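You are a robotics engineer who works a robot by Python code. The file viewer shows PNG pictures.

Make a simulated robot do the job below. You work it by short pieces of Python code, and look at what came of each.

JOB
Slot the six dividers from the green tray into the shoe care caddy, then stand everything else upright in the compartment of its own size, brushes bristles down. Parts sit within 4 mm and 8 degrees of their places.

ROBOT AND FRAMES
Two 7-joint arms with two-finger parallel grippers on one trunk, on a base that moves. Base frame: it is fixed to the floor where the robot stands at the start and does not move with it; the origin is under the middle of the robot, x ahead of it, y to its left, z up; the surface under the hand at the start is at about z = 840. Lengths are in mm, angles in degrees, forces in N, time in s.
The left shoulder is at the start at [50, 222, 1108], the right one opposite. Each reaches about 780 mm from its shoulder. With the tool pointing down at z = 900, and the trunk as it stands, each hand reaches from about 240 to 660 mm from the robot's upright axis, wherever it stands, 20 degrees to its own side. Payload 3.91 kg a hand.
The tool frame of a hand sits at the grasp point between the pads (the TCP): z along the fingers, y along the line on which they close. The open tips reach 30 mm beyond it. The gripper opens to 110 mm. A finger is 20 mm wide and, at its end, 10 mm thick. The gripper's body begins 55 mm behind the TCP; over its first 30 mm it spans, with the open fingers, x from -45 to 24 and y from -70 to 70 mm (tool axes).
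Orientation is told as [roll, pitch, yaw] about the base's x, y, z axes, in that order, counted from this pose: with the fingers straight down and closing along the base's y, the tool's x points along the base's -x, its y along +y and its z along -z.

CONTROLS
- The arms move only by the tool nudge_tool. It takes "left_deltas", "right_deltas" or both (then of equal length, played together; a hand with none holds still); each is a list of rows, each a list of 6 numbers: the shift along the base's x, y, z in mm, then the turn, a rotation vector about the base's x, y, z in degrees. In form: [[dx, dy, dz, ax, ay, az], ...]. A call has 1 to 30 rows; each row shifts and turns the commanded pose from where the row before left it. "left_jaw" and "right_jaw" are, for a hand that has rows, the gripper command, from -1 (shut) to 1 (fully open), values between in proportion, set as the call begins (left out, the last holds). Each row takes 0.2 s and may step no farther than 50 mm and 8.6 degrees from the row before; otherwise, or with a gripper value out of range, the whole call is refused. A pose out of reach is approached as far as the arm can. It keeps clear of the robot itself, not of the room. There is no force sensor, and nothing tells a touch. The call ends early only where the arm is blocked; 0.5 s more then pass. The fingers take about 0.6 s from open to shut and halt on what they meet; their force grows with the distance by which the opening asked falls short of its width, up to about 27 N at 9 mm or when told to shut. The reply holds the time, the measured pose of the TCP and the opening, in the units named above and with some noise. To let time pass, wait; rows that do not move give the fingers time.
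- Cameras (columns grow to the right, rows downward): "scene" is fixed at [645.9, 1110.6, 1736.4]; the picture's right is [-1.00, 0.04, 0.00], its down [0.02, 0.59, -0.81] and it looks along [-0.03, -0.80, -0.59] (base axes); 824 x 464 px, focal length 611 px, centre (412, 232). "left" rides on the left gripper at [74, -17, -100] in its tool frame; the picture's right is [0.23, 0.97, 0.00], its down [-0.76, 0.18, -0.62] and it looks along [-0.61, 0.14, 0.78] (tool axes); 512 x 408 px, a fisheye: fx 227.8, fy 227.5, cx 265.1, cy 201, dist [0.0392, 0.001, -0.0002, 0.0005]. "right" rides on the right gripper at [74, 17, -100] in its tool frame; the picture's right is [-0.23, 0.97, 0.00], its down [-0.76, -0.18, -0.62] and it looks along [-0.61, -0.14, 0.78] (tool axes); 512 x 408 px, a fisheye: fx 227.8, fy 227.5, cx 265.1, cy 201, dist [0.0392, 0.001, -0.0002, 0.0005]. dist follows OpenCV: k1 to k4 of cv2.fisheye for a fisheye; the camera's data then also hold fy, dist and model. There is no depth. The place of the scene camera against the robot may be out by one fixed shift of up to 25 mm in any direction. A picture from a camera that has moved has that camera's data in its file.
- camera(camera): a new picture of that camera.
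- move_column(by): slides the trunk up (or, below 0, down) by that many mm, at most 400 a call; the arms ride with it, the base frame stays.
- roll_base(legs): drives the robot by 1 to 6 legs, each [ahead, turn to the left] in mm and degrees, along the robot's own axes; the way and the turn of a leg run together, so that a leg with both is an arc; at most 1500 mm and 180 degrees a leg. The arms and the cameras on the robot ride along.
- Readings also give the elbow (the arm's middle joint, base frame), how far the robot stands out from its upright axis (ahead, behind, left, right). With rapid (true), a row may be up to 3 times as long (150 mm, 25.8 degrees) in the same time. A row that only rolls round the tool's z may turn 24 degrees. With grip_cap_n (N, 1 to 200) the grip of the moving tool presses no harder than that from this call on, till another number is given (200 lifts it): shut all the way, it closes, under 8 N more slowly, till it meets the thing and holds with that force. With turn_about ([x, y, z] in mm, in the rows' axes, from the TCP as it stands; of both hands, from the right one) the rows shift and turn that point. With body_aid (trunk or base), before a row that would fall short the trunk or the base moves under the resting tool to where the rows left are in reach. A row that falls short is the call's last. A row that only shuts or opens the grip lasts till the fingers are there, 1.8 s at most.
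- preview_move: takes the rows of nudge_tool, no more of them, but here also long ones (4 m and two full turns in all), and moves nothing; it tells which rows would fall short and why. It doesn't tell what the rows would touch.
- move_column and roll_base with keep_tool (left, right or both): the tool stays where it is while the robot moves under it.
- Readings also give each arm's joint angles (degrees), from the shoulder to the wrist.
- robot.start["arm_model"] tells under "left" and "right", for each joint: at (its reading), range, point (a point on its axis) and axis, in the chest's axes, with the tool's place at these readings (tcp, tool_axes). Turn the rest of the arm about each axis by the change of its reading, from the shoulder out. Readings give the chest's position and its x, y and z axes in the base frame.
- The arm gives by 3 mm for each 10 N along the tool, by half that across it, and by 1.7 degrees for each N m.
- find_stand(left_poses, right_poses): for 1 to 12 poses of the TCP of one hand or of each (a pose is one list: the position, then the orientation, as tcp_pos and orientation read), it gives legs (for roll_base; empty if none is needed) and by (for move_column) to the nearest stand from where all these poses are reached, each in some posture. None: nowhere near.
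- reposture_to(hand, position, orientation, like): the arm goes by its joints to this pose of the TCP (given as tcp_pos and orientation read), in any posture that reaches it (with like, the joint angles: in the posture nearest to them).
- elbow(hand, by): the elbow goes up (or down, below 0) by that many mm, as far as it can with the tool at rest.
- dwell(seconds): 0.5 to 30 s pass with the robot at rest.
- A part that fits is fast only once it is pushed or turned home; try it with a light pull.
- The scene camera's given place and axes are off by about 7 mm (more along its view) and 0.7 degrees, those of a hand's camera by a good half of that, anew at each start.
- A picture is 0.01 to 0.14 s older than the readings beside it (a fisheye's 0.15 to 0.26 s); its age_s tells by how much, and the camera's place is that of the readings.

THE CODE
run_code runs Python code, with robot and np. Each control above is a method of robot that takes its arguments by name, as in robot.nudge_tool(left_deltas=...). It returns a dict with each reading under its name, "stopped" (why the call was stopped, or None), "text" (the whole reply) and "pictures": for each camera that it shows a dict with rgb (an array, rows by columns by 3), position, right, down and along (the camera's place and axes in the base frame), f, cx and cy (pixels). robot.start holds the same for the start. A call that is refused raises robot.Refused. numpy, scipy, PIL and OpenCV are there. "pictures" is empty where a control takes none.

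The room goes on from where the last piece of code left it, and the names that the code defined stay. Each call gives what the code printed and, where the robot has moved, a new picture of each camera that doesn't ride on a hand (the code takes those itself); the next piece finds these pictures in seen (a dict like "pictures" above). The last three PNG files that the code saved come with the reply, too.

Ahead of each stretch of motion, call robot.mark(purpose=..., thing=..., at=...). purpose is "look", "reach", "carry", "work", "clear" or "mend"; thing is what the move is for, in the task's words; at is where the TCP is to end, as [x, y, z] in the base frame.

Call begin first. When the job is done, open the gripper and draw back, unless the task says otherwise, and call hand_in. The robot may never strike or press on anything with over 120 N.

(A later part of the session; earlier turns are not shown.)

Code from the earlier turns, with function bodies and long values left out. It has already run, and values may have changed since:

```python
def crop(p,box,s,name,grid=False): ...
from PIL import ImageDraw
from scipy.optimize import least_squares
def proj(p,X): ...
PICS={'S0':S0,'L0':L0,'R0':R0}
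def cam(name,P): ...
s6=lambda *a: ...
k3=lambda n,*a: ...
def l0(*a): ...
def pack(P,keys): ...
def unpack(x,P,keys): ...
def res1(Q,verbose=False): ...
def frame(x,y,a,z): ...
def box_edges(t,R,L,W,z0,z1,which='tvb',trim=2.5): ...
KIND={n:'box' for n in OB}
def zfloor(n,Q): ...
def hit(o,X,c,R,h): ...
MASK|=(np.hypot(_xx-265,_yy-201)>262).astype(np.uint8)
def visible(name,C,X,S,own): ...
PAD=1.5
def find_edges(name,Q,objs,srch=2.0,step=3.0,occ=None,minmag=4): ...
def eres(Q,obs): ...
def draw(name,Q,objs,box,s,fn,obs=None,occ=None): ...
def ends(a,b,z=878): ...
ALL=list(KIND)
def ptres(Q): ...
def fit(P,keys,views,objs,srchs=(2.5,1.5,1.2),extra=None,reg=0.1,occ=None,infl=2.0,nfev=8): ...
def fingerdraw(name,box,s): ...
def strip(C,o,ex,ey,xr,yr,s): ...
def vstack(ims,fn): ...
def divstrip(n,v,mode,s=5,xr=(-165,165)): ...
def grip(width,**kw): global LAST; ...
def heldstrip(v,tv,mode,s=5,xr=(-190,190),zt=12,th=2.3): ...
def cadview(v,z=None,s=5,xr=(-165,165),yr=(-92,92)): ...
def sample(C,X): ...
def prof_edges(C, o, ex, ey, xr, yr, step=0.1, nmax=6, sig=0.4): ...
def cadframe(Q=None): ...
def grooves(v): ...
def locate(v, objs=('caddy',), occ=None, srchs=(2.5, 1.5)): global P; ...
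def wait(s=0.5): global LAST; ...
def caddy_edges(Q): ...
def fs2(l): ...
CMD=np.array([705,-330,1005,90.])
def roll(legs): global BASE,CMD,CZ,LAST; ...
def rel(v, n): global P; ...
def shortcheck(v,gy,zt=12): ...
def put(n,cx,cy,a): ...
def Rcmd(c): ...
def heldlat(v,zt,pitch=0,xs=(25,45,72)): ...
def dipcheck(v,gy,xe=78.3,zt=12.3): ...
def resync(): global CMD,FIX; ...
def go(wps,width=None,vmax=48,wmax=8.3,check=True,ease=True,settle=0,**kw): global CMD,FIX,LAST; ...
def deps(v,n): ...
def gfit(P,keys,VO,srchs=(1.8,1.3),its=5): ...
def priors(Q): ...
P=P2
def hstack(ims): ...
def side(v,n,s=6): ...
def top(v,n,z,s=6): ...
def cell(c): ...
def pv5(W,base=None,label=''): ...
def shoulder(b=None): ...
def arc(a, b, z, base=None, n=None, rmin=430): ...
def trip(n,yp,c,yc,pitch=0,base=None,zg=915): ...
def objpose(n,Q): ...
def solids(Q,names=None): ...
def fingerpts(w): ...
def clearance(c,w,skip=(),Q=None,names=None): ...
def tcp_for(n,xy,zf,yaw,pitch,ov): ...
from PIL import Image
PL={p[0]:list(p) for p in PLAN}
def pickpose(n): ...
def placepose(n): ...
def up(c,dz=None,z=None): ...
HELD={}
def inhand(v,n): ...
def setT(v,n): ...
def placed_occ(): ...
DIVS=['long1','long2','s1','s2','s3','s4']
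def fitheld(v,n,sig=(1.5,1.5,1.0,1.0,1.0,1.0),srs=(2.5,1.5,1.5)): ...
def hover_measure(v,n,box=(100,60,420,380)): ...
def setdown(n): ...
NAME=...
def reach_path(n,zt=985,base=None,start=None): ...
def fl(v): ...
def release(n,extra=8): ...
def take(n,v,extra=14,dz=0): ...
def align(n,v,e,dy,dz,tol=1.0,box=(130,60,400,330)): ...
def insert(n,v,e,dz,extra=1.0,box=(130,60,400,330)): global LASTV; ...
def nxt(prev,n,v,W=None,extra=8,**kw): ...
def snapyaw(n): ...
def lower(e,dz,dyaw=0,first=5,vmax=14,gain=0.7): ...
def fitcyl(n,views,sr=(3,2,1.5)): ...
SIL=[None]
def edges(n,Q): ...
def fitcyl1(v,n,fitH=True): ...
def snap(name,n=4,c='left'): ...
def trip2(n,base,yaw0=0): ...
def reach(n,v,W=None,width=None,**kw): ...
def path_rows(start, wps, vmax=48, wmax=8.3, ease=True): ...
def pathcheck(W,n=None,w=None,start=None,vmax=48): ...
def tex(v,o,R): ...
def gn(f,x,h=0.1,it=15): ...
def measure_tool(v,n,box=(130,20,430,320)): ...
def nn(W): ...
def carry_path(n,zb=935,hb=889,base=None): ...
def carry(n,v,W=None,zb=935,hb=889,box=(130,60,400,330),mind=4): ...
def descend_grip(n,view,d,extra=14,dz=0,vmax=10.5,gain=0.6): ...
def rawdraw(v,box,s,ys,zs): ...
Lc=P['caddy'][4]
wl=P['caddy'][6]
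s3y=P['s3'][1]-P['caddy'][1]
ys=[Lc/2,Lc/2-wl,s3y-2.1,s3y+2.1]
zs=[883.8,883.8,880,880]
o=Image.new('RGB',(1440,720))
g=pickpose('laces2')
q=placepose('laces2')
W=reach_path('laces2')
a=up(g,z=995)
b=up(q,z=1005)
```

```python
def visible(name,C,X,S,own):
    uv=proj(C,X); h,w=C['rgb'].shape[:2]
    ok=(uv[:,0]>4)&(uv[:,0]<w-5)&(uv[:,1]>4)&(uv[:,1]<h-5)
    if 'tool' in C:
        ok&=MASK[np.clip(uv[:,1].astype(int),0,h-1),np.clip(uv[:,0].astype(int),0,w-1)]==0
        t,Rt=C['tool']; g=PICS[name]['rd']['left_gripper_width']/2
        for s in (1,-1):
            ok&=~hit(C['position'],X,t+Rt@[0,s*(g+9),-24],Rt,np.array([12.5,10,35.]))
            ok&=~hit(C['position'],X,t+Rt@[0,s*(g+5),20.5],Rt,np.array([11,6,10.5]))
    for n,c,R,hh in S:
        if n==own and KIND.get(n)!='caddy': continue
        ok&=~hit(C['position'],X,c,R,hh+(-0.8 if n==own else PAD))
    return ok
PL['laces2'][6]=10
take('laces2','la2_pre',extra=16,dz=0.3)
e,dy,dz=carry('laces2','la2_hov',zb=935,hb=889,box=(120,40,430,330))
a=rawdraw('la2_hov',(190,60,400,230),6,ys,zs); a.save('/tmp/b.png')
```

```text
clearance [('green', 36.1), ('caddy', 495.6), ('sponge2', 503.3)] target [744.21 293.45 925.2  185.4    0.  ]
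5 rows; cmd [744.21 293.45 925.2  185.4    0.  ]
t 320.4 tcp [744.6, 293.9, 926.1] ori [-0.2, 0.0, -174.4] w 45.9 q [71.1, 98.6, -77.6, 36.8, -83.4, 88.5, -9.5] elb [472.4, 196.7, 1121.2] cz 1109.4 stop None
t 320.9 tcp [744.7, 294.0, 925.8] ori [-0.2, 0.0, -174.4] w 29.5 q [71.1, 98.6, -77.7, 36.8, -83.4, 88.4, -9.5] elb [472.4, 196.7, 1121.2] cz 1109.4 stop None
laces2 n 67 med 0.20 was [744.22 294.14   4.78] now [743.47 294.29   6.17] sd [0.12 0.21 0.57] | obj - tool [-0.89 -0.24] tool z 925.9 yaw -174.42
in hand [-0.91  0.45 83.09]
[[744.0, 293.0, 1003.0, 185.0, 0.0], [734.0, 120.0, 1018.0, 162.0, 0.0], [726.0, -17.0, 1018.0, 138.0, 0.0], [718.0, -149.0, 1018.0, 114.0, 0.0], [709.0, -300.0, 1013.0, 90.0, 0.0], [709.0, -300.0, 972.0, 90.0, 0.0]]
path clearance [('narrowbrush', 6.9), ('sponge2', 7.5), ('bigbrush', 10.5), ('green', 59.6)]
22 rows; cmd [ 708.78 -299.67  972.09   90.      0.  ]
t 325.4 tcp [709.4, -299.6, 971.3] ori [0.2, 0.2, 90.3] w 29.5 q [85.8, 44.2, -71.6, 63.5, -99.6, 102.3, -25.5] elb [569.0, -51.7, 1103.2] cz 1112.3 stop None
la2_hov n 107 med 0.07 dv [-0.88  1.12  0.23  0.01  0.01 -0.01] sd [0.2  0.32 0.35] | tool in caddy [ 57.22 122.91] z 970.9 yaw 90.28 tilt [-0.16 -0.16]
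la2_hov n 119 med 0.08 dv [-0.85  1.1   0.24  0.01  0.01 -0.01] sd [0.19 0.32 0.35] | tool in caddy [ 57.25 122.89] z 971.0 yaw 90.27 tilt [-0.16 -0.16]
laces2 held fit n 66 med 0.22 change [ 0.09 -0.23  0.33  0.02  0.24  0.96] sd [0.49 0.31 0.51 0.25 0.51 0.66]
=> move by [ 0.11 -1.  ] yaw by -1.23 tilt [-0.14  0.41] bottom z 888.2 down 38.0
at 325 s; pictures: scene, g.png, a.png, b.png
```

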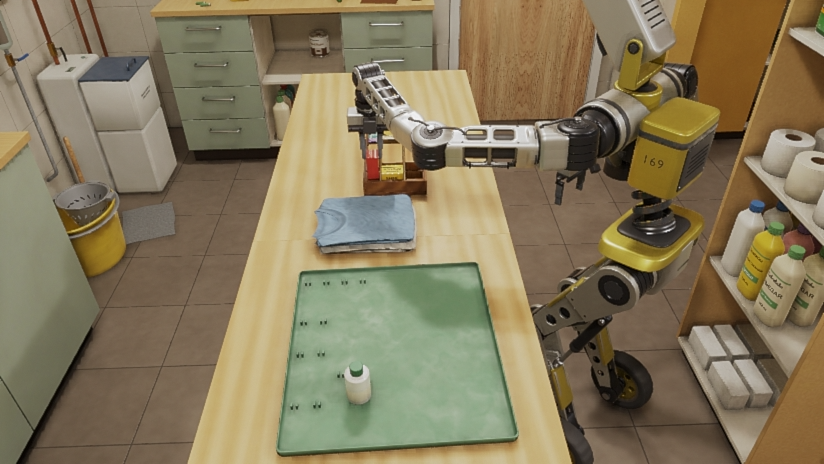

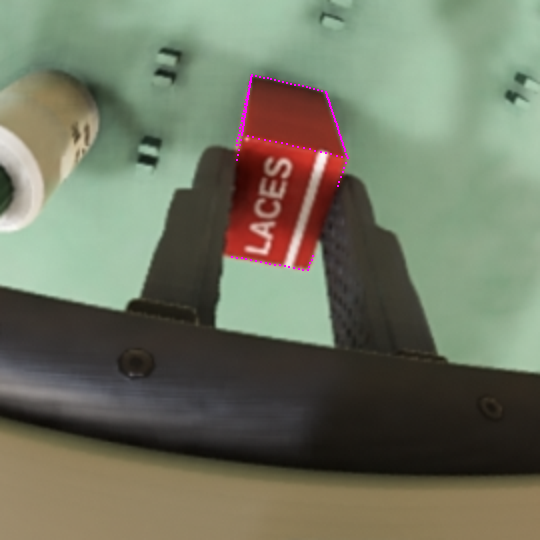

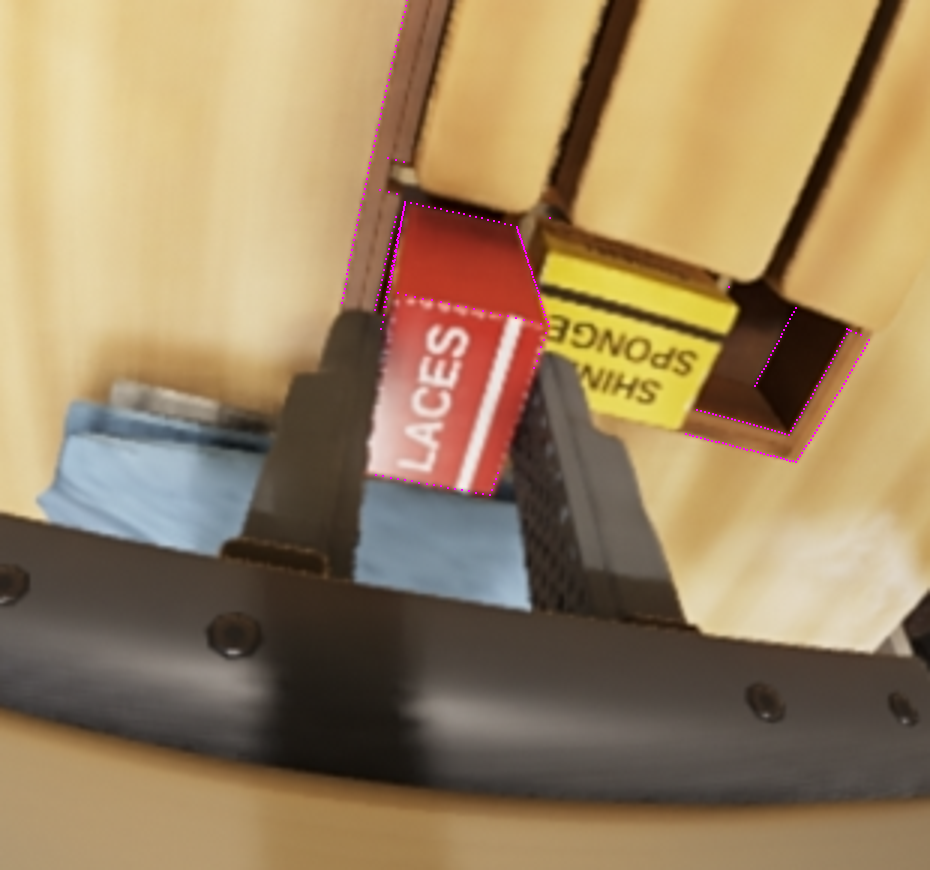

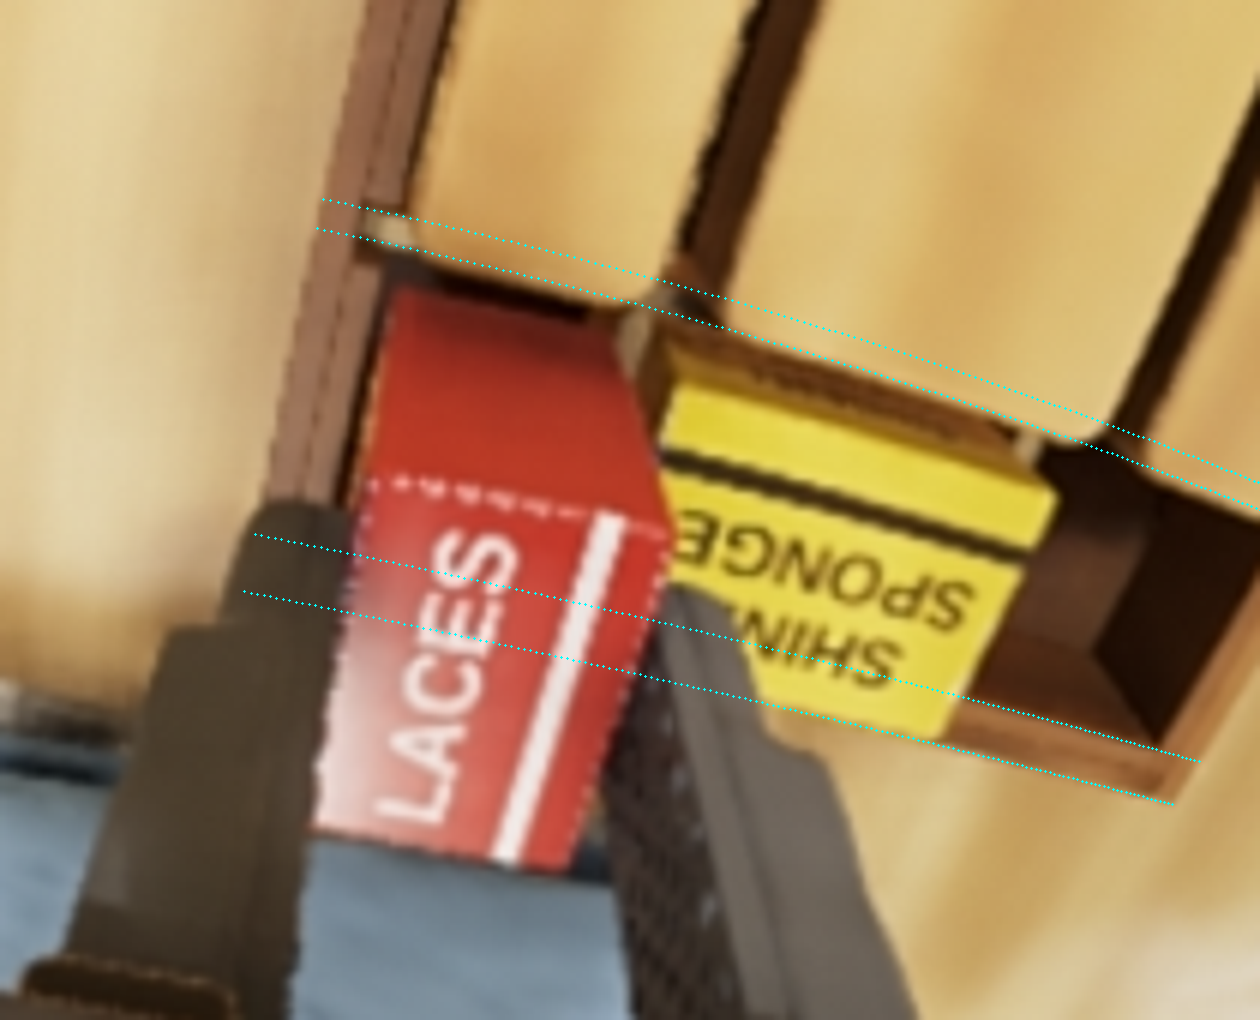

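```python
lower(np.array([-0.2,-1.3]),37.8,gain=1.0); LASTV='la2_dn'
e,dy,dz=hover_measure('la2_dn','laces2',(120,40,430,330))
```

```text
6 rows; cmd [ 708.58 -300.97  934.29   90.      0.  ]
t 326.7 tcp [709.7, -299.9, 932.2] ori [0.3, 0.2, 90.3] w 29.5 q [81.9, 44.3, -72.4, 63.6, -100.4, 98.0, -25.6] elb [567.6, -53.7, 1088.8] cz 1112.3 stop None
la2_dn n 106 med 0.07 dv [0.36 0.35 0.77 0.   0.01 0.01] sd [0.15 0.29 0.32] | tool in caddy [ 58.41 121.48] z 933.6 yaw 90.26 tilt [-0.26 -0.19]
la2_dn n 106 med 0.07 dv [0.36 0.35 0.77 0.   0.01 0.01] sd [0.15 0.29 0.32] | tool in caddy [ 58.41 121.48] z 933.6 yaw 90.26 tilt [-0.26 -0.19]
laces2 held fit n 44 med 0.15 change [-0.13  0.46  0.26  0.58 -0.12  0.64] sd [0.94 1.   0.7  0.65 0.86 0.57]
=> move by [-0.7  -0.24] yaw by -0.90 tilt [0.39 0.14] bottom z 850.8 down 0.6
at 327 s; pictures: scene, a.png
```

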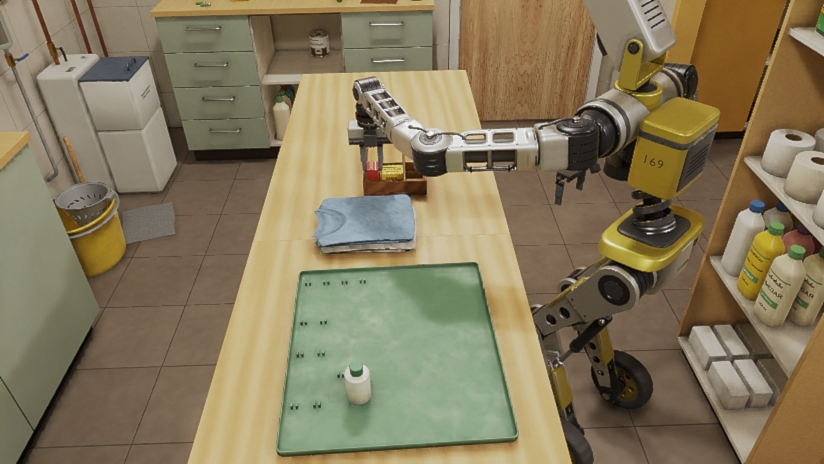

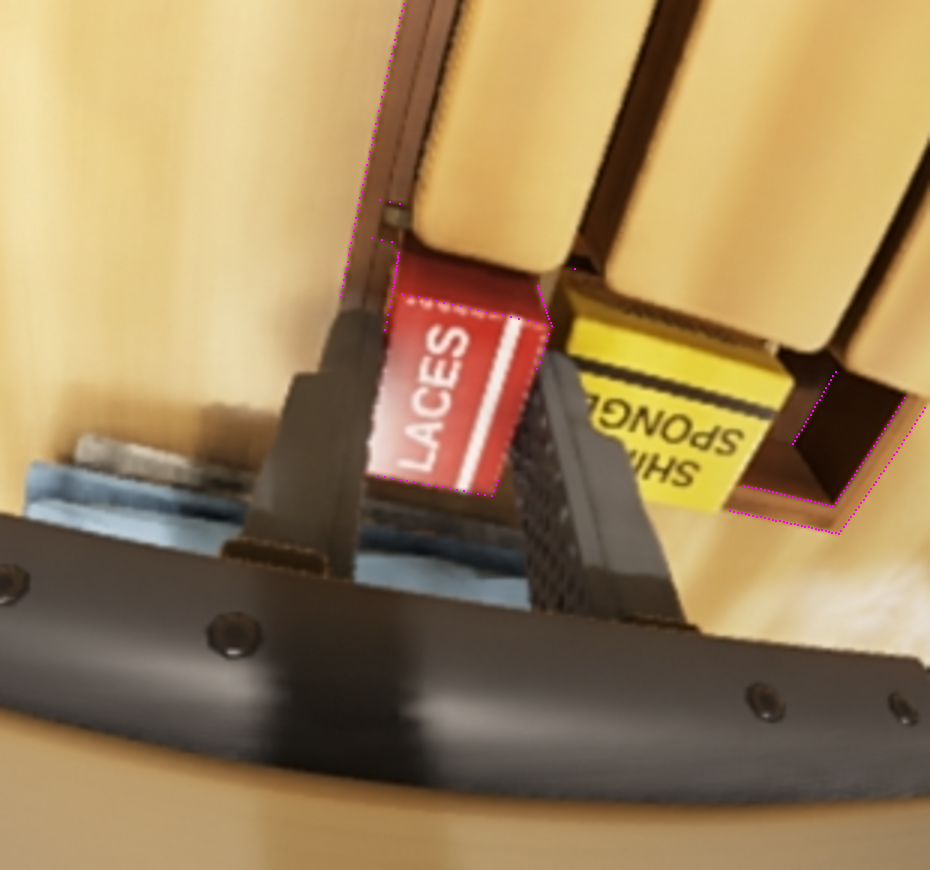

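```python
for v in ('sp2_pre','la2_pre','la2_pre_g'): fitcyl1(v,'green')
PL['green']=['green','A1',45,45,-15,22.5,11]
g=pickpose('green'); q=placepose('green')
W=reach_path('green',zt=995); a=up(g,z=g[2]+65); b=up(q,z=q[2]+75)
assert pv5(W+[g,a]+arc(a,b,b[2]+5)+[b,q],label='trip')
d=nxt('laces2','green','gr_pre',W=W)
```

```text
green 51 [723.5 388.4   0.   42.   42.   77.5] [722.13 387.68   0.    42.    42.    78.44] [0.23 0.27 0.71]
green 46 [722.13 387.68   0.    42.    42.    78.44] [722.78 387.77   0.    42.    42.    78.02] [0.39 0.3  0.64]
green 52 [722.78 387.77   0.    42.    42.    78.02] [722.98 390.07   0.    42.    42.    77.81] [0.35 0.31 0.47]
trip every row is in reach
green every row is in reach
release clearance [('sponge2', 2.5), ('narrowbrush', 17.5), ('bigbrush', 18.0)]
t 327.3 tcp [709.7, -299.9, 932.3] ori [0.3, 0.2, 90.3] w 38.5 q [81.9, 44.3, -72.4, 63.5, -100.4, 98.1, -25.6] elb [567.6, -53.7, 1088.8] cz 1112.3 stop None
path clearance [('laces2', 2.9), ('sponge2', 6.4), ('narrowbrush', 16.4), ('bigbrush', 16.8)]
[[709.0, -301.0, 969.0, 90.0, 0.0], [711.0, -130.0, 995.0, 79.0, -4.0], [713.0, 15.0, 995.0, 68.0, -8.0], [715.0, 171.0, 995.0, 56.0, -11.0], [719.0, 386.0, 984.0, 45.0, -15.0], [719.0, 386.0, 972.0, 45.0, -15.0]]
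19 rows; cmd [718.5  385.58 971.61  45.   -15.  ]
t 331.3 tcp [718.1, 387.5, 971.3] ori [0.1, -14.9, 45.2] w 38.5 q [84.6, 110.3, -77.3, 43.7, -100.6, 83.1, -154.9] elb [421.7, 235.1, 1123.7] cz 1110.9 stop None
green 45 [722.98 390.07   0.    42.    42.    77.81] [723.4  388.57   0.    42.    42.    77.72] [0.26 0.34 0.58]
at 331 s; pictures: scene, a.png
```

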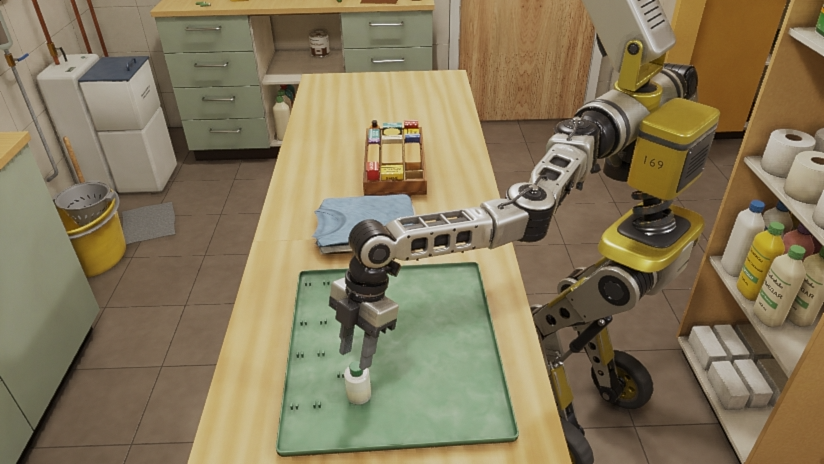

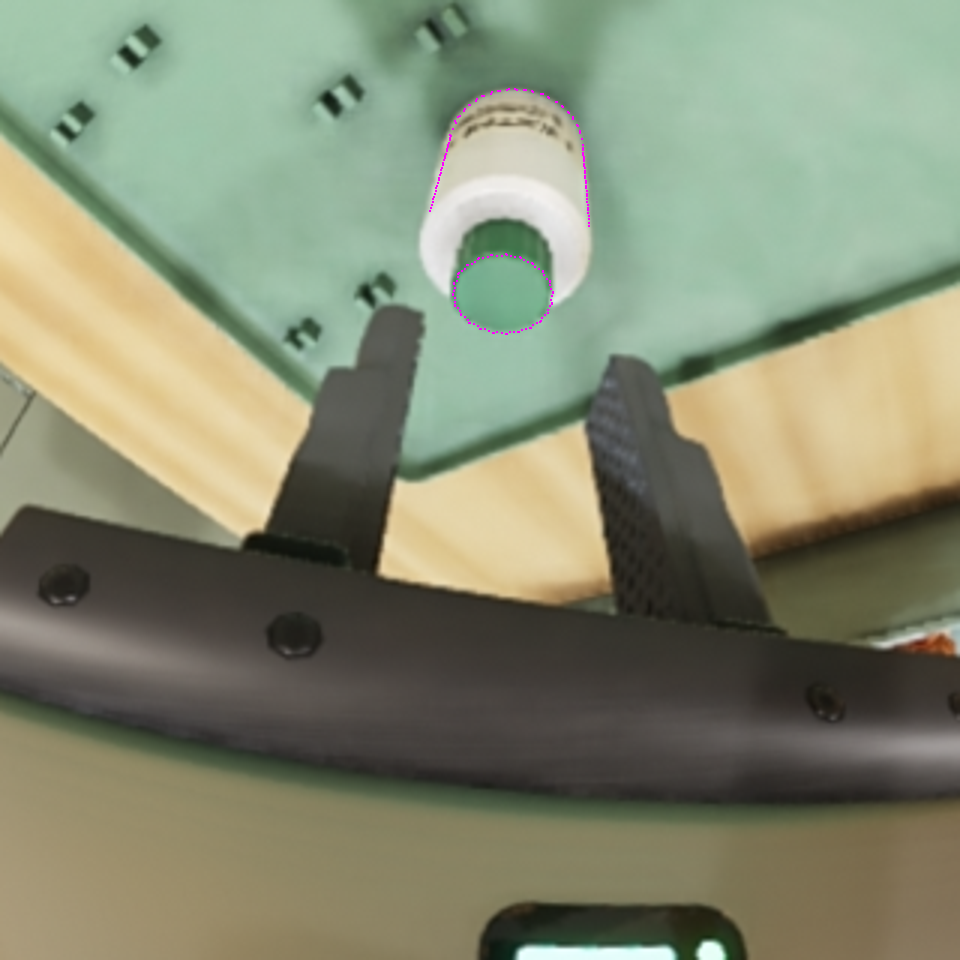

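```python
PL['green'][6]=10
descend_grip('green','gr_pre',None,extra=16,gain=0.7)
r=grip(0); snap('gr_g'); fitcyl1('gr_g','green')
t_,Rt=cam('gr_g',P)['tool']; o,R=objpose('green',P); b=Rt.T@(o-t_); print(b); b[1]=np.clip(b[1],-.4,.4); HELD['green']=(b,Rt.T@R)
draw('gr_g',P,['green'],(210,60,390,240),5,'/tmp/a.png',occ=['green'])
```

```text
clearance [('caddy', 559.8), ('laces2', 566.9), ('sponge2', 567.1)] target [718.77 382.98 939.51  45.   -15.  ]
5 rows; cmd [718.77 382.98 939.51  45.   -15.  ]
t 332.5 tcp [718.7, 383.0, 941.0] ori [0.1, -15.0, 45.3] w 38.5 q [89.8, 111.2, -86.8, 46.5, -99.0, 79.0, -152.4] elb [417.3, 239.8, 1112.7] cz 1109.8 stop None
t 333.1 tcp [718.5, 383.1, 941.2] ori [0.1, -15.0, 45.3] w 23.2 q [89.7, 111.2, -86.7, 46.5, -99.0, 79.0, -152.4] elb [417.3, 239.8, 1112.7] cz 1109.8 stop None
green 43 [723.4  388.57   0.    42.    42.    77.72] [723.27 388.9    0.    42.    42.    77.4 ] [0.25 0.37 0.48]
[17.9   1.11 96.45]
at 333 s; pictures: scene, a.png
```

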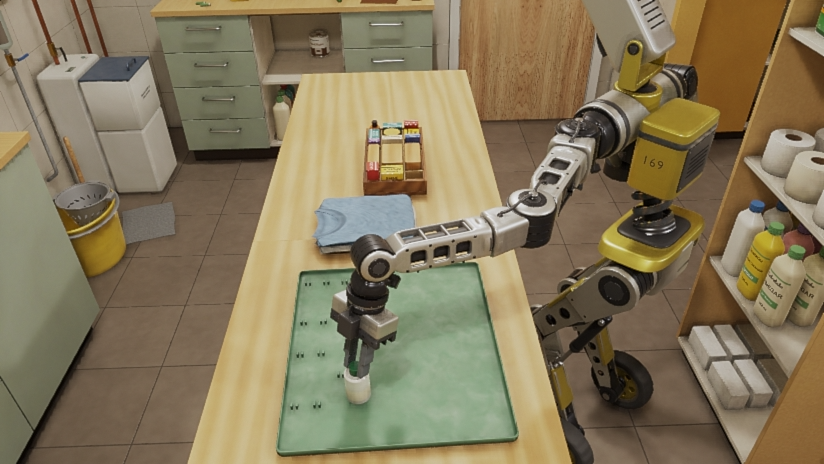

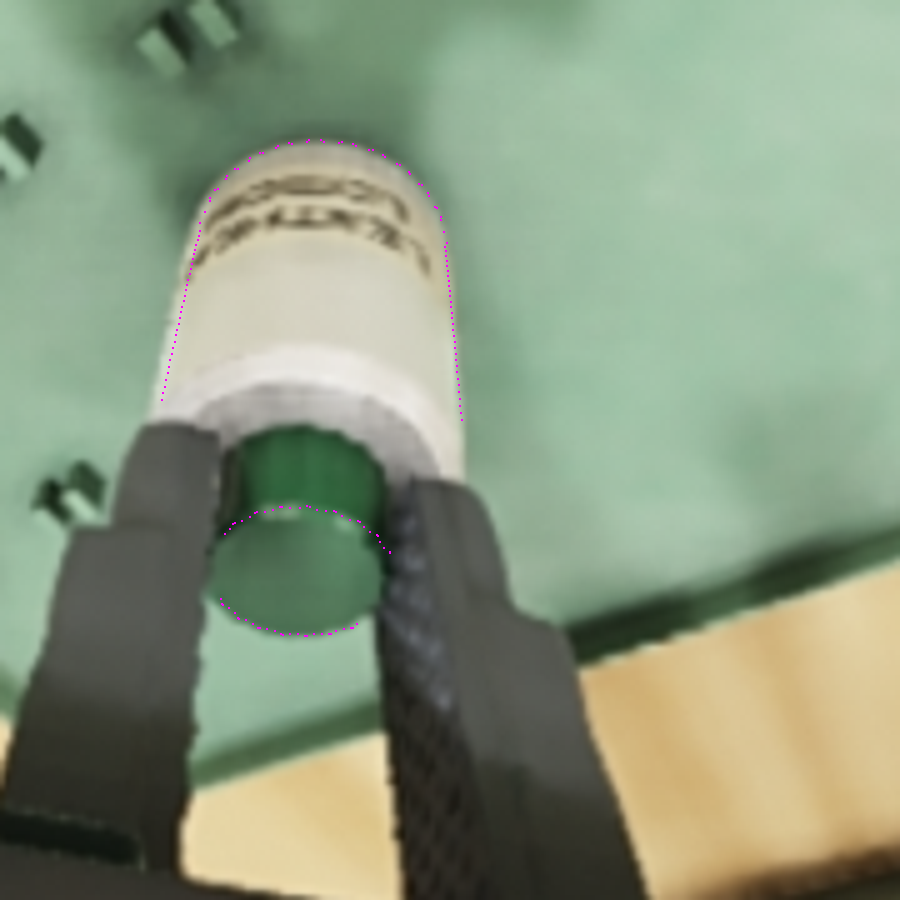

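```python
e,dy,dz=carry('green','gr_hov',zb=925,hb=889,box=(150,30,430,310))
```

```text
[[719.0, 383.0, 1008.0, 45.0, -15.0], [677.0, 135.0, 1023.0, 45.0, -15.0], [707.0, -19.0, 1023.0, 45.0, -15.0], [680.0, -173.0, 1023.0, 45.0, -15.0], [595.0, -304.0, 1018.0, 45.0, -15.0], [595.0, -304.0, 987.0, 45.0, -15.0]]
path clearance [('brownbrush', 7.6), ('sponge2', 8.3), ('bigbrush', 19.9), ('laces2', 39.6)]
24 rows; cmd [ 595.44 -304.39  986.79   45.    -15.  ]
t 338.0 tcp [597.6, -303.8, 985.5] ori [-0.1, -14.8, 45.0] w 23.2 q [104.2, 44.4, -99.0, 93.0, -89.7, 101.6, -41.7] elb [565.7, -48.8, 1165.2] cz 1109.9 stop None
gr_hov n 123 med 0.10 dv [-0.68  1.01  0.07  0.02 -0.01 -0.02] sd [0.23 0.54 0.79] | tool in caddy [-55.08 118.22] z 985.6 yaw 44.99 tilt [10.39 10.32]
gr_hov n 125 med 0.10 dv [-0.68  1.02  0.06  0.02 -0.01 -0.02] sd [0.23 0.52 0.75] | tool in caddy [-55.08 118.22] z 985.6 yaw 44.99 tilt [10.39 10.32]
green held fit n 42 med 0.24 change [-1.05  0.59  0.39 -0.21  1.14 -0.  ] sd [0.35 0.5  0.69 0.41 0.41 1.  ]
=> move by [ 0.16 -1.89] yaw by 0.00 tilt [-0.41  1.15] bottom z 888.2 down 37.9
at 338 s; pictures: scene, a.png
```

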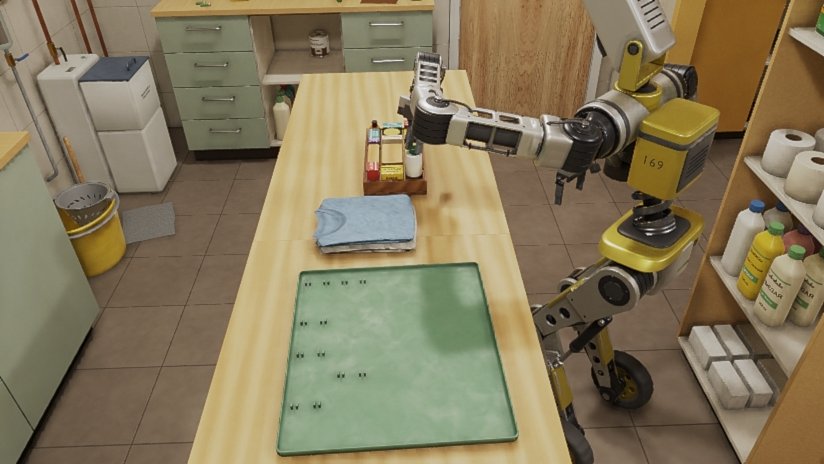

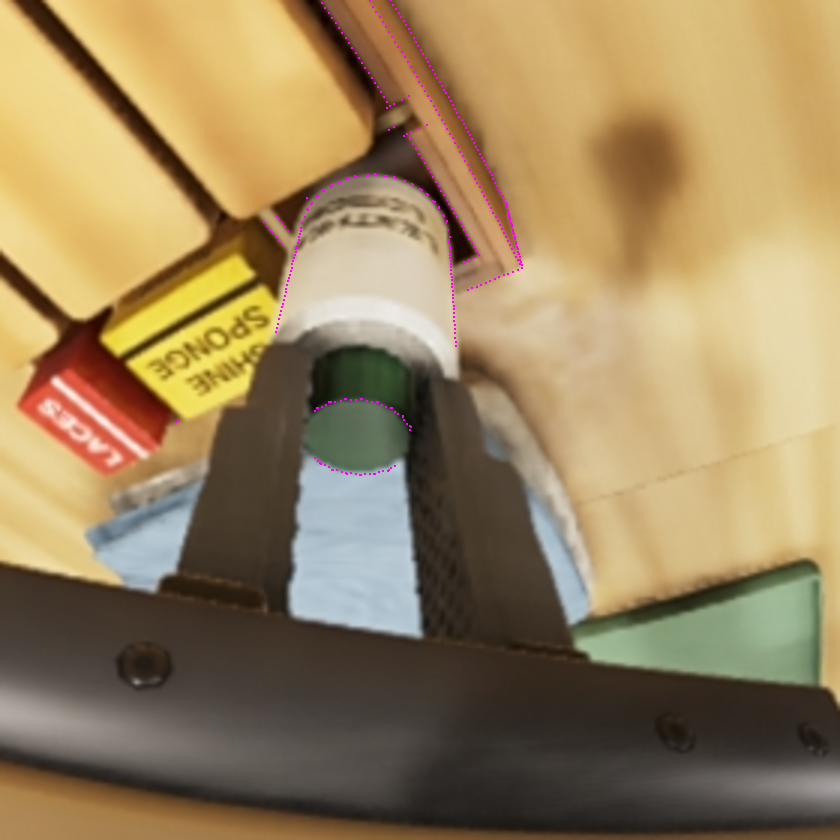

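```python
BX=(150,30,430,310)
e,dy,dz=align('green','gr_hov',np.array([-0.2,-1.8]),dy,dz,tol=1.1,box=BX)
e,dy,dz=insert('green','gr_dn',e,dz,extra=0.3,box=BX)
```

```text
3 rows; cmd [ 595.27 -305.92  985.13   45.    -15.  ]
t 338.7 tcp [596.8, -305.8, 984.1] ori [-0.1, -14.8, 45.0] w 23.2 q [103.9, 44.0, -99.0, 92.6, -89.8, 101.4, -41.7] elb [565.2, -47.8, 1160.9] cz 1109.9 stop None
gr_hov_c0 n 126 med 0.09 dv [-0.16  0.7   0.23  0.01 -0.01 -0.01] sd [0.22 0.54 0.73] | tool in caddy [-54.92 116.31] z 984.0 yaw 44.99 tilt [10.33 10.29]
gr_hov_c0 n 126 med 0.09 dv [-0.16  0.7   0.23  0.01 -0.01 -0.01] sd [0.22 0.54 0.73] | tool in caddy [-54.92 116.31] z 984.0 yaw 44.99 tilt [10.33 10.29]
green held fit n 40 med 0.43 change [-0.24 -0.76  0.52 -0.86  0.7   0.01] sd [0.5  0.56 0.68 0.5  0.39 1.  ]
=> move by [-0.71  1.45] yaw by 0.00 tilt [-1.1   0.77] bottom z 886.7 down 36.4
3 rows; cmd [ 594.67 -304.69  984.97   45.    -15.  ]
t 339.4 tcp [595.7, -304.2, 984.3] ori [-0.1, -14.8, 45.0] w 23.2 q [104.0, 44.2, -99.0, 93.0, -89.7, 101.5, -41.5] elb [567.8, -53.3, 1163.8] cz 1109.9 stop None
gr_hov_c1 n 123 med 0.09 dv [-0.66  1.05 -0.1   0.02 -0.01 -0.04] sd [0.23 0.56 0.79] | tool in caddy [-56.17 117.38] z 984.5 yaw 45.01 tilt [10.41 10.29]
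gr_hov_c1 n 125 med 0.10 dv [-0.67  0.97 -0.06  0.02 -0.01 -0.04] sd [0.23 0.57 0.76] | tool in caddy [-56.18 117.3 ] z 984.5 yaw 45.01 tilt [10.41 10.29]
green held fit n 45 med 0.44 change [-0.51 -0.49  0.58 -0.69  0.83  0.  ] sd [0.45 0.51 0.7  0.46 0.39 1.  ]
=> move by [0.69 0.18] yaw by 0.00 tilt [-0.93  0.83] bottom z 887.3 down 37.0
6 rows; cmd [ 595.01 -304.6   947.63   45.    -15.  ]
t 340.7 tcp [596.8, -304.2, 948.6] ori [-0.2, -14.8, 45.0] w 23.2 q [100.1, 44.6, -100.4, 93.8, -92.6, 97.6, -40.5] elb [566.2, -49.7, 1147.5] cz 1109.9 stop None
gr_dn n 138 med 0.08 dv [-0.87  0.19 -0.76 -0.    0.   -0.  ] sd [0.18 0.48 0.66] | tool in caddy [-55.14 117.28] z 947.7 yaw 44.98 tilt [10.47 10.25]
gr_dn n 139 med 0.08 dv [-0.85  0.25 -0.85 -0.    0.   -0.  ] sd [0.18 0.46 0.62] | tool in caddy [-55.12 117.34] z 947.7 yaw 44.98 tilt [10.47 10.25]
green held fit n 28 med 0.21 change [-0.89  0.96  0.39 -0.01  1.   -0.  ] sd [0.75 1.32 0.74 0.81 0.61 1.  ]
=> move by [-0.08 -1.25] yaw by 0.00 tilt [-0.28  0.95] bottom z 850.2 down -0.0
at 341 s; pictures: scene, a.png
```

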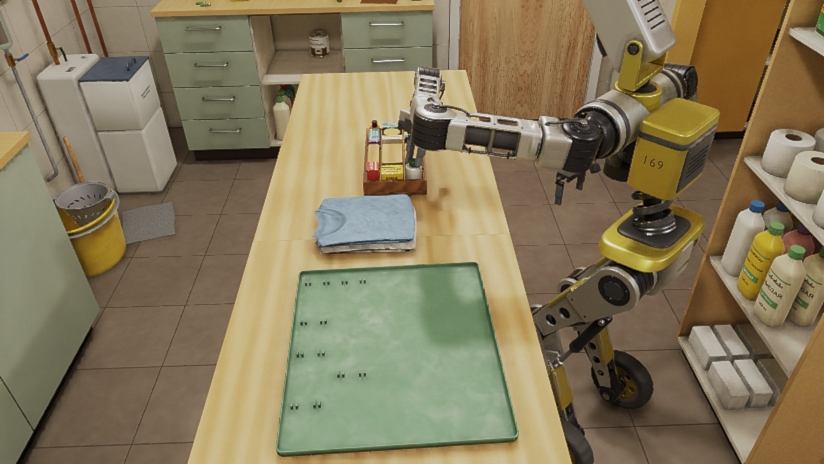

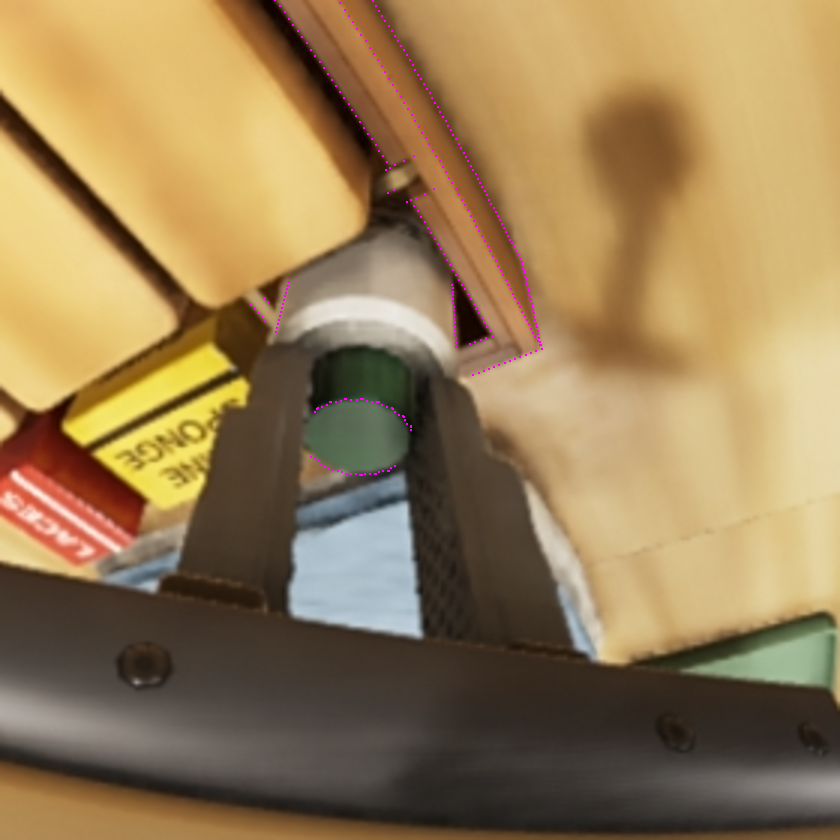

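```python
setdown('green')
tt=cam('gr_dn',P)['tool'][0]
print([clearance(np.r_[tt,CMD[3:]],w,skip=['green']) for w in (40,75,110)])
W=[up(CMD,dz=40),[565,-345,1040,25,-8],[530,-405,1065,0,0]]
assert pv5(W); o=pathcheck(W,None,110); assert o[0][1]>6
robot.mark(purpose='clear',thing=NAME['green'],at=[530.,-405.,1065.])
grip(110)
go(W,vmax=40,settle=3)
p=snap('final',8); Image.fromarray(p['rgb']).crop((110,60,450,300)).resize((1360,960),Image.BICUBIC).save('/tmp/a.png')
p=snap('final_sc',8,'scene'); crop(p,(345,105,445,205),9,'/tmp/b.png')
```

```text
[[('brownbrush', 10.9), ('bigbrush', 16.2), ('sponge2', 18.7)], [('brownbrush', 10.9), ('bigbrush', 11.1), ('sponge2', 18.6)], [('bigbrush', 11.1), ('brownbrush', 14.9), ('sponge2', 23.2)]]
 every row is in reach
path clearance [('bigbrush', 14.2), ('brownbrush', 16.5), ('sponge2', 26.4), ('green', 33.4)]
t 341.7 tcp [596.9, -304.2, 948.5] ori [-0.2, -14.8, 45.0] w 109.9 q [100.2, 44.6, -100.4, 93.8, -92.6, 97.6, -40.5] elb [566.2, -49.7, 1147.5] cz 1109.9 stop None
11 rows; cmd [ 530. -405. 1065.    0.   -0.]
t 344.2 tcp [530.2, -404.3, 1064.0] ori [0.1, 0.3, 0.0] w 109.9 q [106.1, 28.8, -88.0, 76.9, -77.9, 102.7, -83.6] elb [542.2, -124.3, 1185.2] cz 1111.3 stop None
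at 344 s; pictures: scene, a.png, b.png
```

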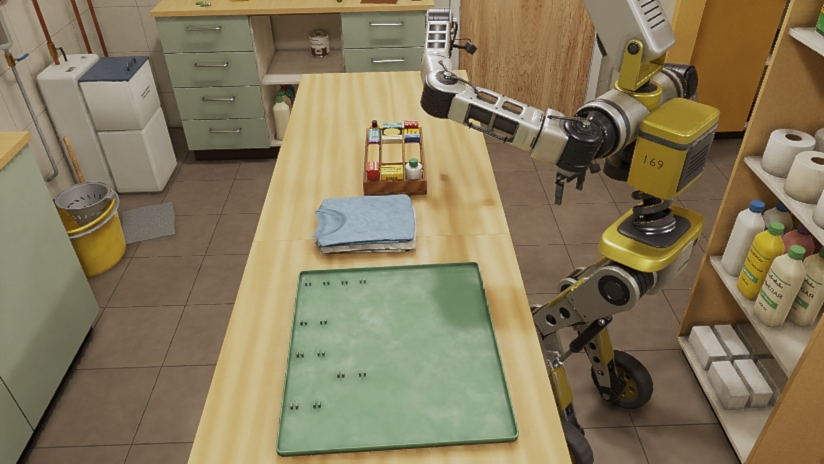

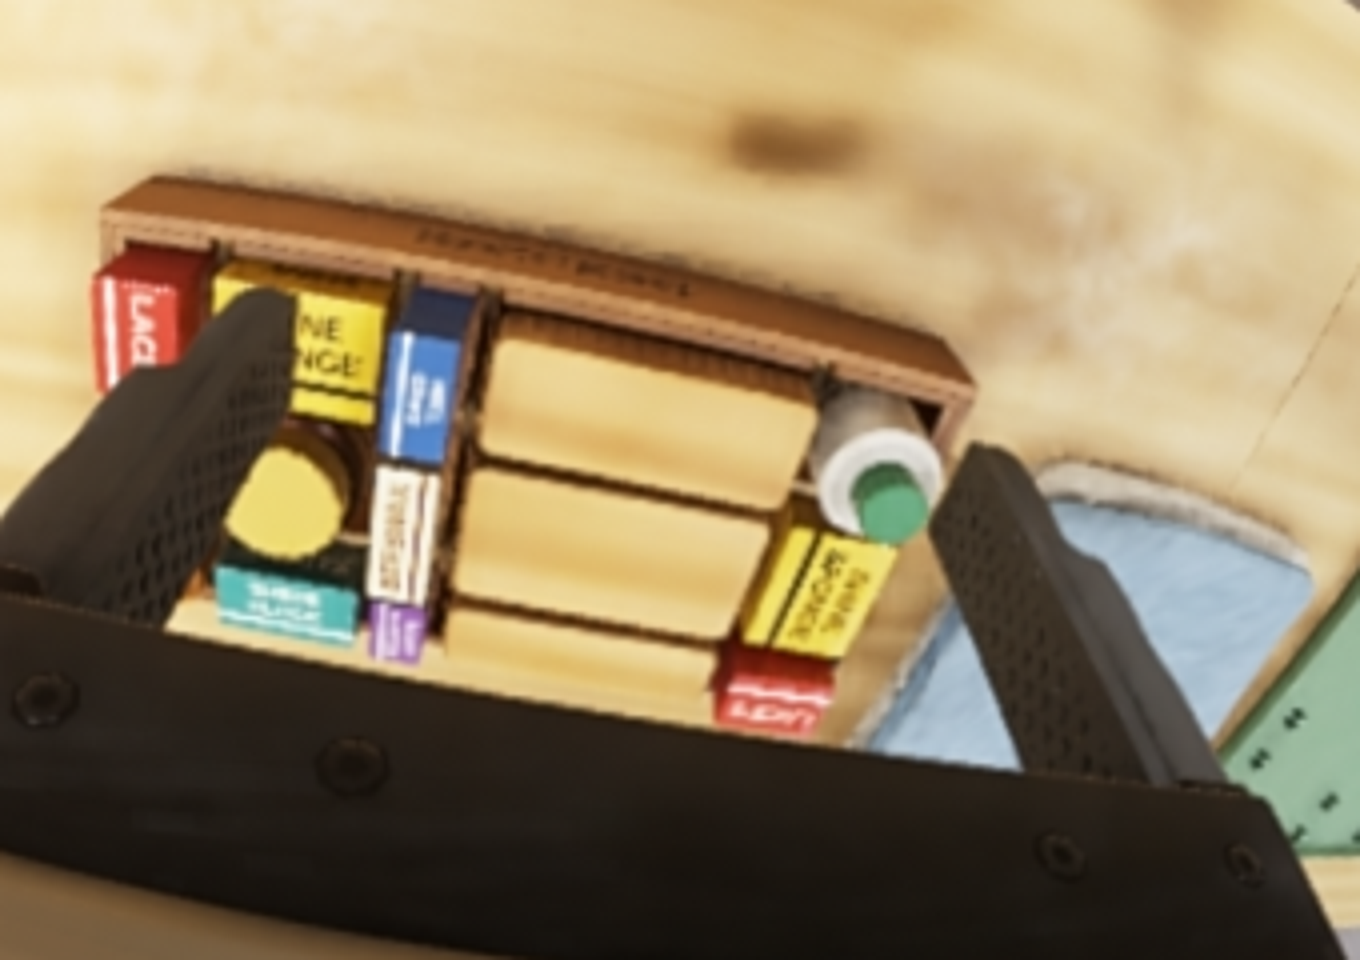

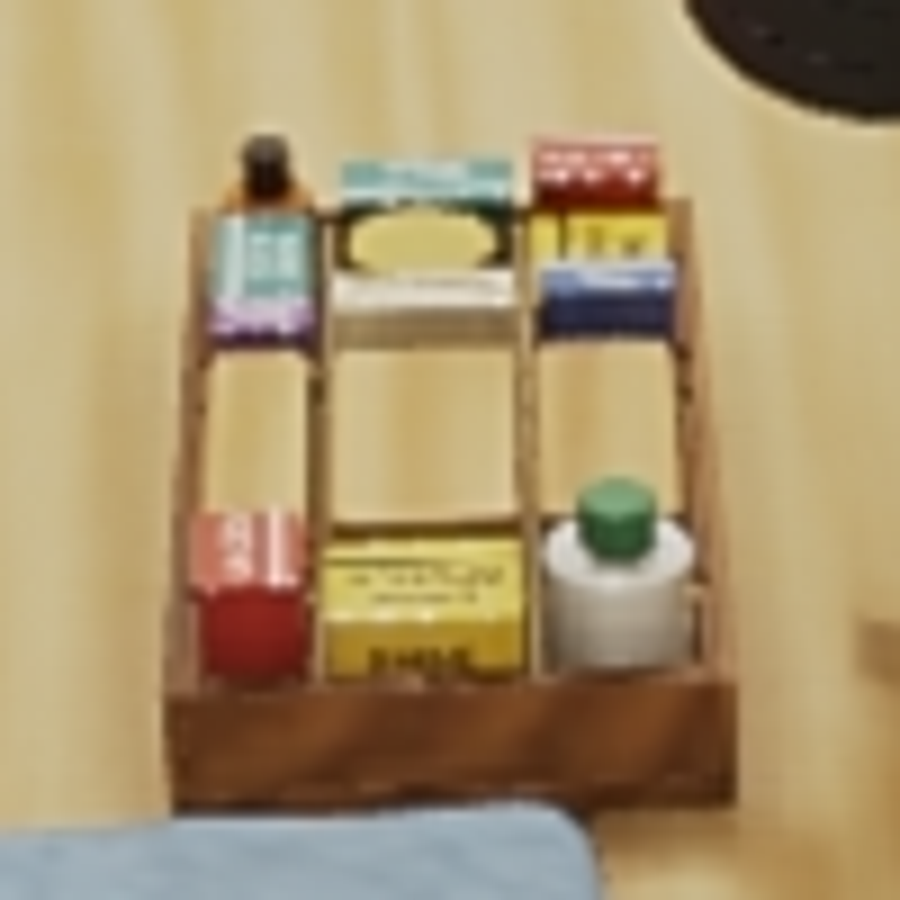

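```python
print([k for k in P if k.startswith('T_')])
locate('final',['caddy']+DIVS,occ=ALL)
order=['laces1','suede1','suede2','purple','heel','orange','brownbrush','narrowbrush','sponge1','jar','bigbrush','wax','sponge2','laces2','green']
after={'sponge1':['jar_hov','jar_dn'],'jar':['big_hov','big_dn'],'bigbrush':['wax_hov','wax_dn'],'sponge2':['la2_hov','la2_dn'],'laces2':['gr_hov','gr_dn']}
VV={n:['final'] for n in order}
for n in order:
    i=order.index(n)
    for k,vs in after.items():
        if order.index(k)>=i: VV[n]+=vs
Pk={k:v.copy() for k,v in P.items()}
for n in order:
    T0=np.r_[P[n][:2],P['zc'][0],0,0,P[n][2]]; P['T_'+n]=T0.copy()
    for sr in (2.5,1.5):
        obs=[]
        for v in VV[n]+['final_sc']:
            SIL[0]=None
            heldn={'jar':'jar','big':'bigbrush','wax':'wax','la2':'laces2','gr_':'green'}.get(v[:3]); occ=list(ALL)
            if heldn:
                occ=['caddy']+DIVS+order[:order.index(heldn)+1]; setT(v,heldn)
            obs+=find_edges(v,P,[n],sr if v!='final_sc' else 1.2,occ=occ)
            if heldn: P.pop('T_'+heldn)
        def f(x):
            Q=dict(P); Q['T_'+n]=np.r_[x[:3],0,0,x[3]]; e=eres(Q,obs); e=np.sign(e)*np.sqrt(np.log1p(e**2)); return np.r_[e/2,(x-T0[[0,1,2,5]])/[4,4,4,5]]
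        s=least_squares(f,P['T_'+n][[0,1,2,5]]); P['T_'+n]=np.r_[s.x[:3],0,0,s.x[3]]
    sd=np.sqrt(np.diag(np.linalg.inv(s.jac.T@s.jac)))
    print('%-12s %s n=%4d off xy %s dz %.1f turn %.1f sd %s'%(n,PL[n][1],len(s.fun),np.round(s.x[:2]-cell(PL[n][1]),1),s.x[2]-P['zc'][0],(s.x[3]+45)%90-45,np.round(sd,1)))
    P[n][:3]=s.x[[0,1,3]]; P.pop('T_'+n)
for n in DIVS:
    b=P[n]; T0=np.r_[b[:2],P['zc'][0],0,0,b[2]]; P['T_'+n]=T0.copy(); obs=[]
    for v,heldn in (('sp1_hov3','sponge1'),('jar_hov','jar'),('nb_dn','narrowbrush'),('bb_dn','brownbrush'),('he_dn','heel'),('big_dn','bigbrush'),('wax_dn','wax'),('gr_hov','green'),('sp2_hov','sponge2')):
        setT(v,heldn); obs+=find_edges(v,P,[n],1.5,occ=['caddy']+DIVS+order[:order.index(heldn)+1]); P.pop('T_'+heldn)
    def f(x):
        Q=dict(P); Q['T_'+n]=np.r_[x[:3],0,0,x[3]]; e=eres(Q,obs); e=np.sign(e)*np.sqrt(np.log1p(e**2)); return np.r_[e/2,(x-T0[[0,1,2,5]])/[2,2,4,2]]
    s=least_squares(f,T0[[0,1,2,5]]); P.pop('T_'+n); print(n,len(s.fun),'change',np.round(s.x-T0[[0,1,2,5]],2))
draw('final',P,['caddy']+order,(110,80,400,270),5,'/tmp/a.png',occ=ALL)
a=robot.start['pictures']['scene']['rgb']; b=PICS['final_sc']['rgb']
Image.fromarray(np.concatenate([a,b],0)).save('/tmp/b.png')
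```

```text
[]
final n 246 med 0.14 dv [-0.72  0.59  0.17  0.03 -0.01 -0.01] sd [0.41 0.47 0.7 ] | tool in caddy [-121.65   16.7 ] z 1064.7 yaw 0.05 tilt [-0.31  0.15]
laces1       A5 n= 244 off xy [-0.3  0.9] dz 0.1 turn 0.4 sd [0.1 0.2 0.2 0.4]
suede1       C4 n= 317 off xy [0.2 0.6] dz 0.6 turn -0.1 sd [0.1 0.1 0.1 0.3]
suede2       B5 n= 309 off xy [-1.7 -1.5] dz 0.4 turn 0.0 sd [0.1 0.2 0.2 0.3]
purple       C3 n= 306 off xy [-0.7 -0.5] dz 0.1 turn 0.6 sd [0.1 0.1 0.1 0.4]
heel         A3 n= 190 off xy [-0.9 -0.1] dz 1.2 turn 0.1 sd [0.1 0.1 0.2 0.3]
orange       C5 n=  67 off xy [-0.5 -1.1] dz 0.2 turn -0.0 sd [0.2 0.5 0.4 5. ]
brownbrush   A2 n= 842 off xy [1.5 0.7] dz 0.4 turn -0.3 sd [0.  0.1 0.1 0.1]
narrowbrush  C2 n=1120 off xy [0.  0.7] dz 0.2 turn -0.1 sd [0.  0.1 0.1 0.1]
sponge1      A4 n= 261 off xy [0.3 0.4] dz 1.0 turn -0.3 sd [0.1 0.1 0.2 0.2]
jar          B4 n= 122 off xy [-0.7  1.5] dz 2.1 turn 0.4 sd [0.2 0.4 0.4 4.8]
bigbrush     B2 n= 855 off xy [-0.3  0.7] dz 0.5 turn -0.1 sd [0.  0.1 0.1 0.1]
wax          B3 n=  88 off xy [ 0.3 -0.5] dz -0.2 turn -0.0 sd [0.9 0.4 0.8 0.5]
sponge2      B1 n= 212 off xy [0.6 0.9] dz 1.0 turn 0.1 sd [0.1 0.1 0.2 0.3]
laces2       C1 n= 109 off xy [-0.4 -0.6] dz 0.1 turn 2.2 sd [0.8 0.4 0.7 1. ]
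Traceback (most recent call last):
  File "code142", line 24, in <module>
    s=least_squares(f,P['T_'+n][[0,1,2,5]]); P['T_'+n]=np.r_[s.x[:3],0,0,s.x[3]]
  File "code142", line 23, in f
    Q=dict(P); Q['T_'+n]=np.r_[x[:3],0,0,x[3]]; e=eres(Q,obs); e=np.sign(e)*np.sqrt(np.log1p(e**2)); return np.r_[e/2,(x-T0[[0,1,2,5]])/[4,4,4,5]]
                                                  ~~~~^^^^^^^
  File "code18", line 111, in eres
    return np.concatenate(R)
           ~~~~~~~~~~~~~~^^^
ValueError: need at least one array to concatenate
at 344 s; pictures: none, as the robot has not moved
```

```python
P.pop('T_green',None)
for v,uv in (('final',np.array([889,510])/4+[110,60]-.5),('final_sc',np.array([617,497])/9+[345,105]-.5)):
    print(v,'cap seen',uv,'expected',proj(cam(v,P),[np.r_[cell('A1'),P['zc'][0]+77.6]]))
for n in DIVS:
    b=P[n]; T0=np.r_[b[:2],P['zc'][0],0,0,b[2]]; P['T_'+n]=T0.copy(); obs=[]
    for v,heldn in (('sp1_hov3','sponge1'),('jar_hov','jar'),('nb_dn','narrowbrush'),('bb_dn','brownbrush'),('he_dn','heel'),('big_dn','bigbrush'),('wax_dn','wax'),('gr_hov','green'),('sp2_hov','sponge2')):
        setT(v,heldn); obs+=find_edges(v,P,[n],1.5,occ=['caddy']+DIVS+order[:order.index(heldn)+1]); P.pop('T_'+heldn)
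    def f(x):
        Q=dict(P); Q['T_'+n]=np.r_[x[:3],0,0,x[3]]; e=eres(Q,obs); e=np.sign(e)*np.sqrt(np.log1p(e**2)); return np.r_[e/2,(x-T0[[0,1,2,5]])/[2,2,4,2]]
    s=least_squares(f,T0[[0,1,2,5]]); P.pop('T_'+n); print(n,len(s.fun),'change',np.round(s.x-T0[[0,1,2,5]],2))
draw('final',P,['caddy']+order,(110,80,400,270),5,'/tmp/a.png',occ=ALL)
a=robot.start['pictures']['scene']['rgb']; b=PICS['final_sc']['rgb']
Image.fromarray(np.concatenate([a,b],0)).resize((1236,1392),Image.LANCZOS).save('/tmp/b.png')
```

```text
final cap seen [331.75 187.  ] expected [[333.32 188.29]]
final_sc cap seen [413.06 159.72] expected [[413.44 159.54]]
long1 256 change [-0.15 -0.01 -0.25 -0.08]
long2 634 change [ 0.12 -0.02  0.04  0.02]
s1 196 change [-0.01 -0.17 -0.18  0.19]
s2 352 change [-0.02  0.19 -0.11  0.19]
s3 93 change [-0.   -0.32  0.    0.41]
s4 291 change [ 0.02 -0.08 -0.71  0.23]
at 344 s; pictures: a.png, b.png
```

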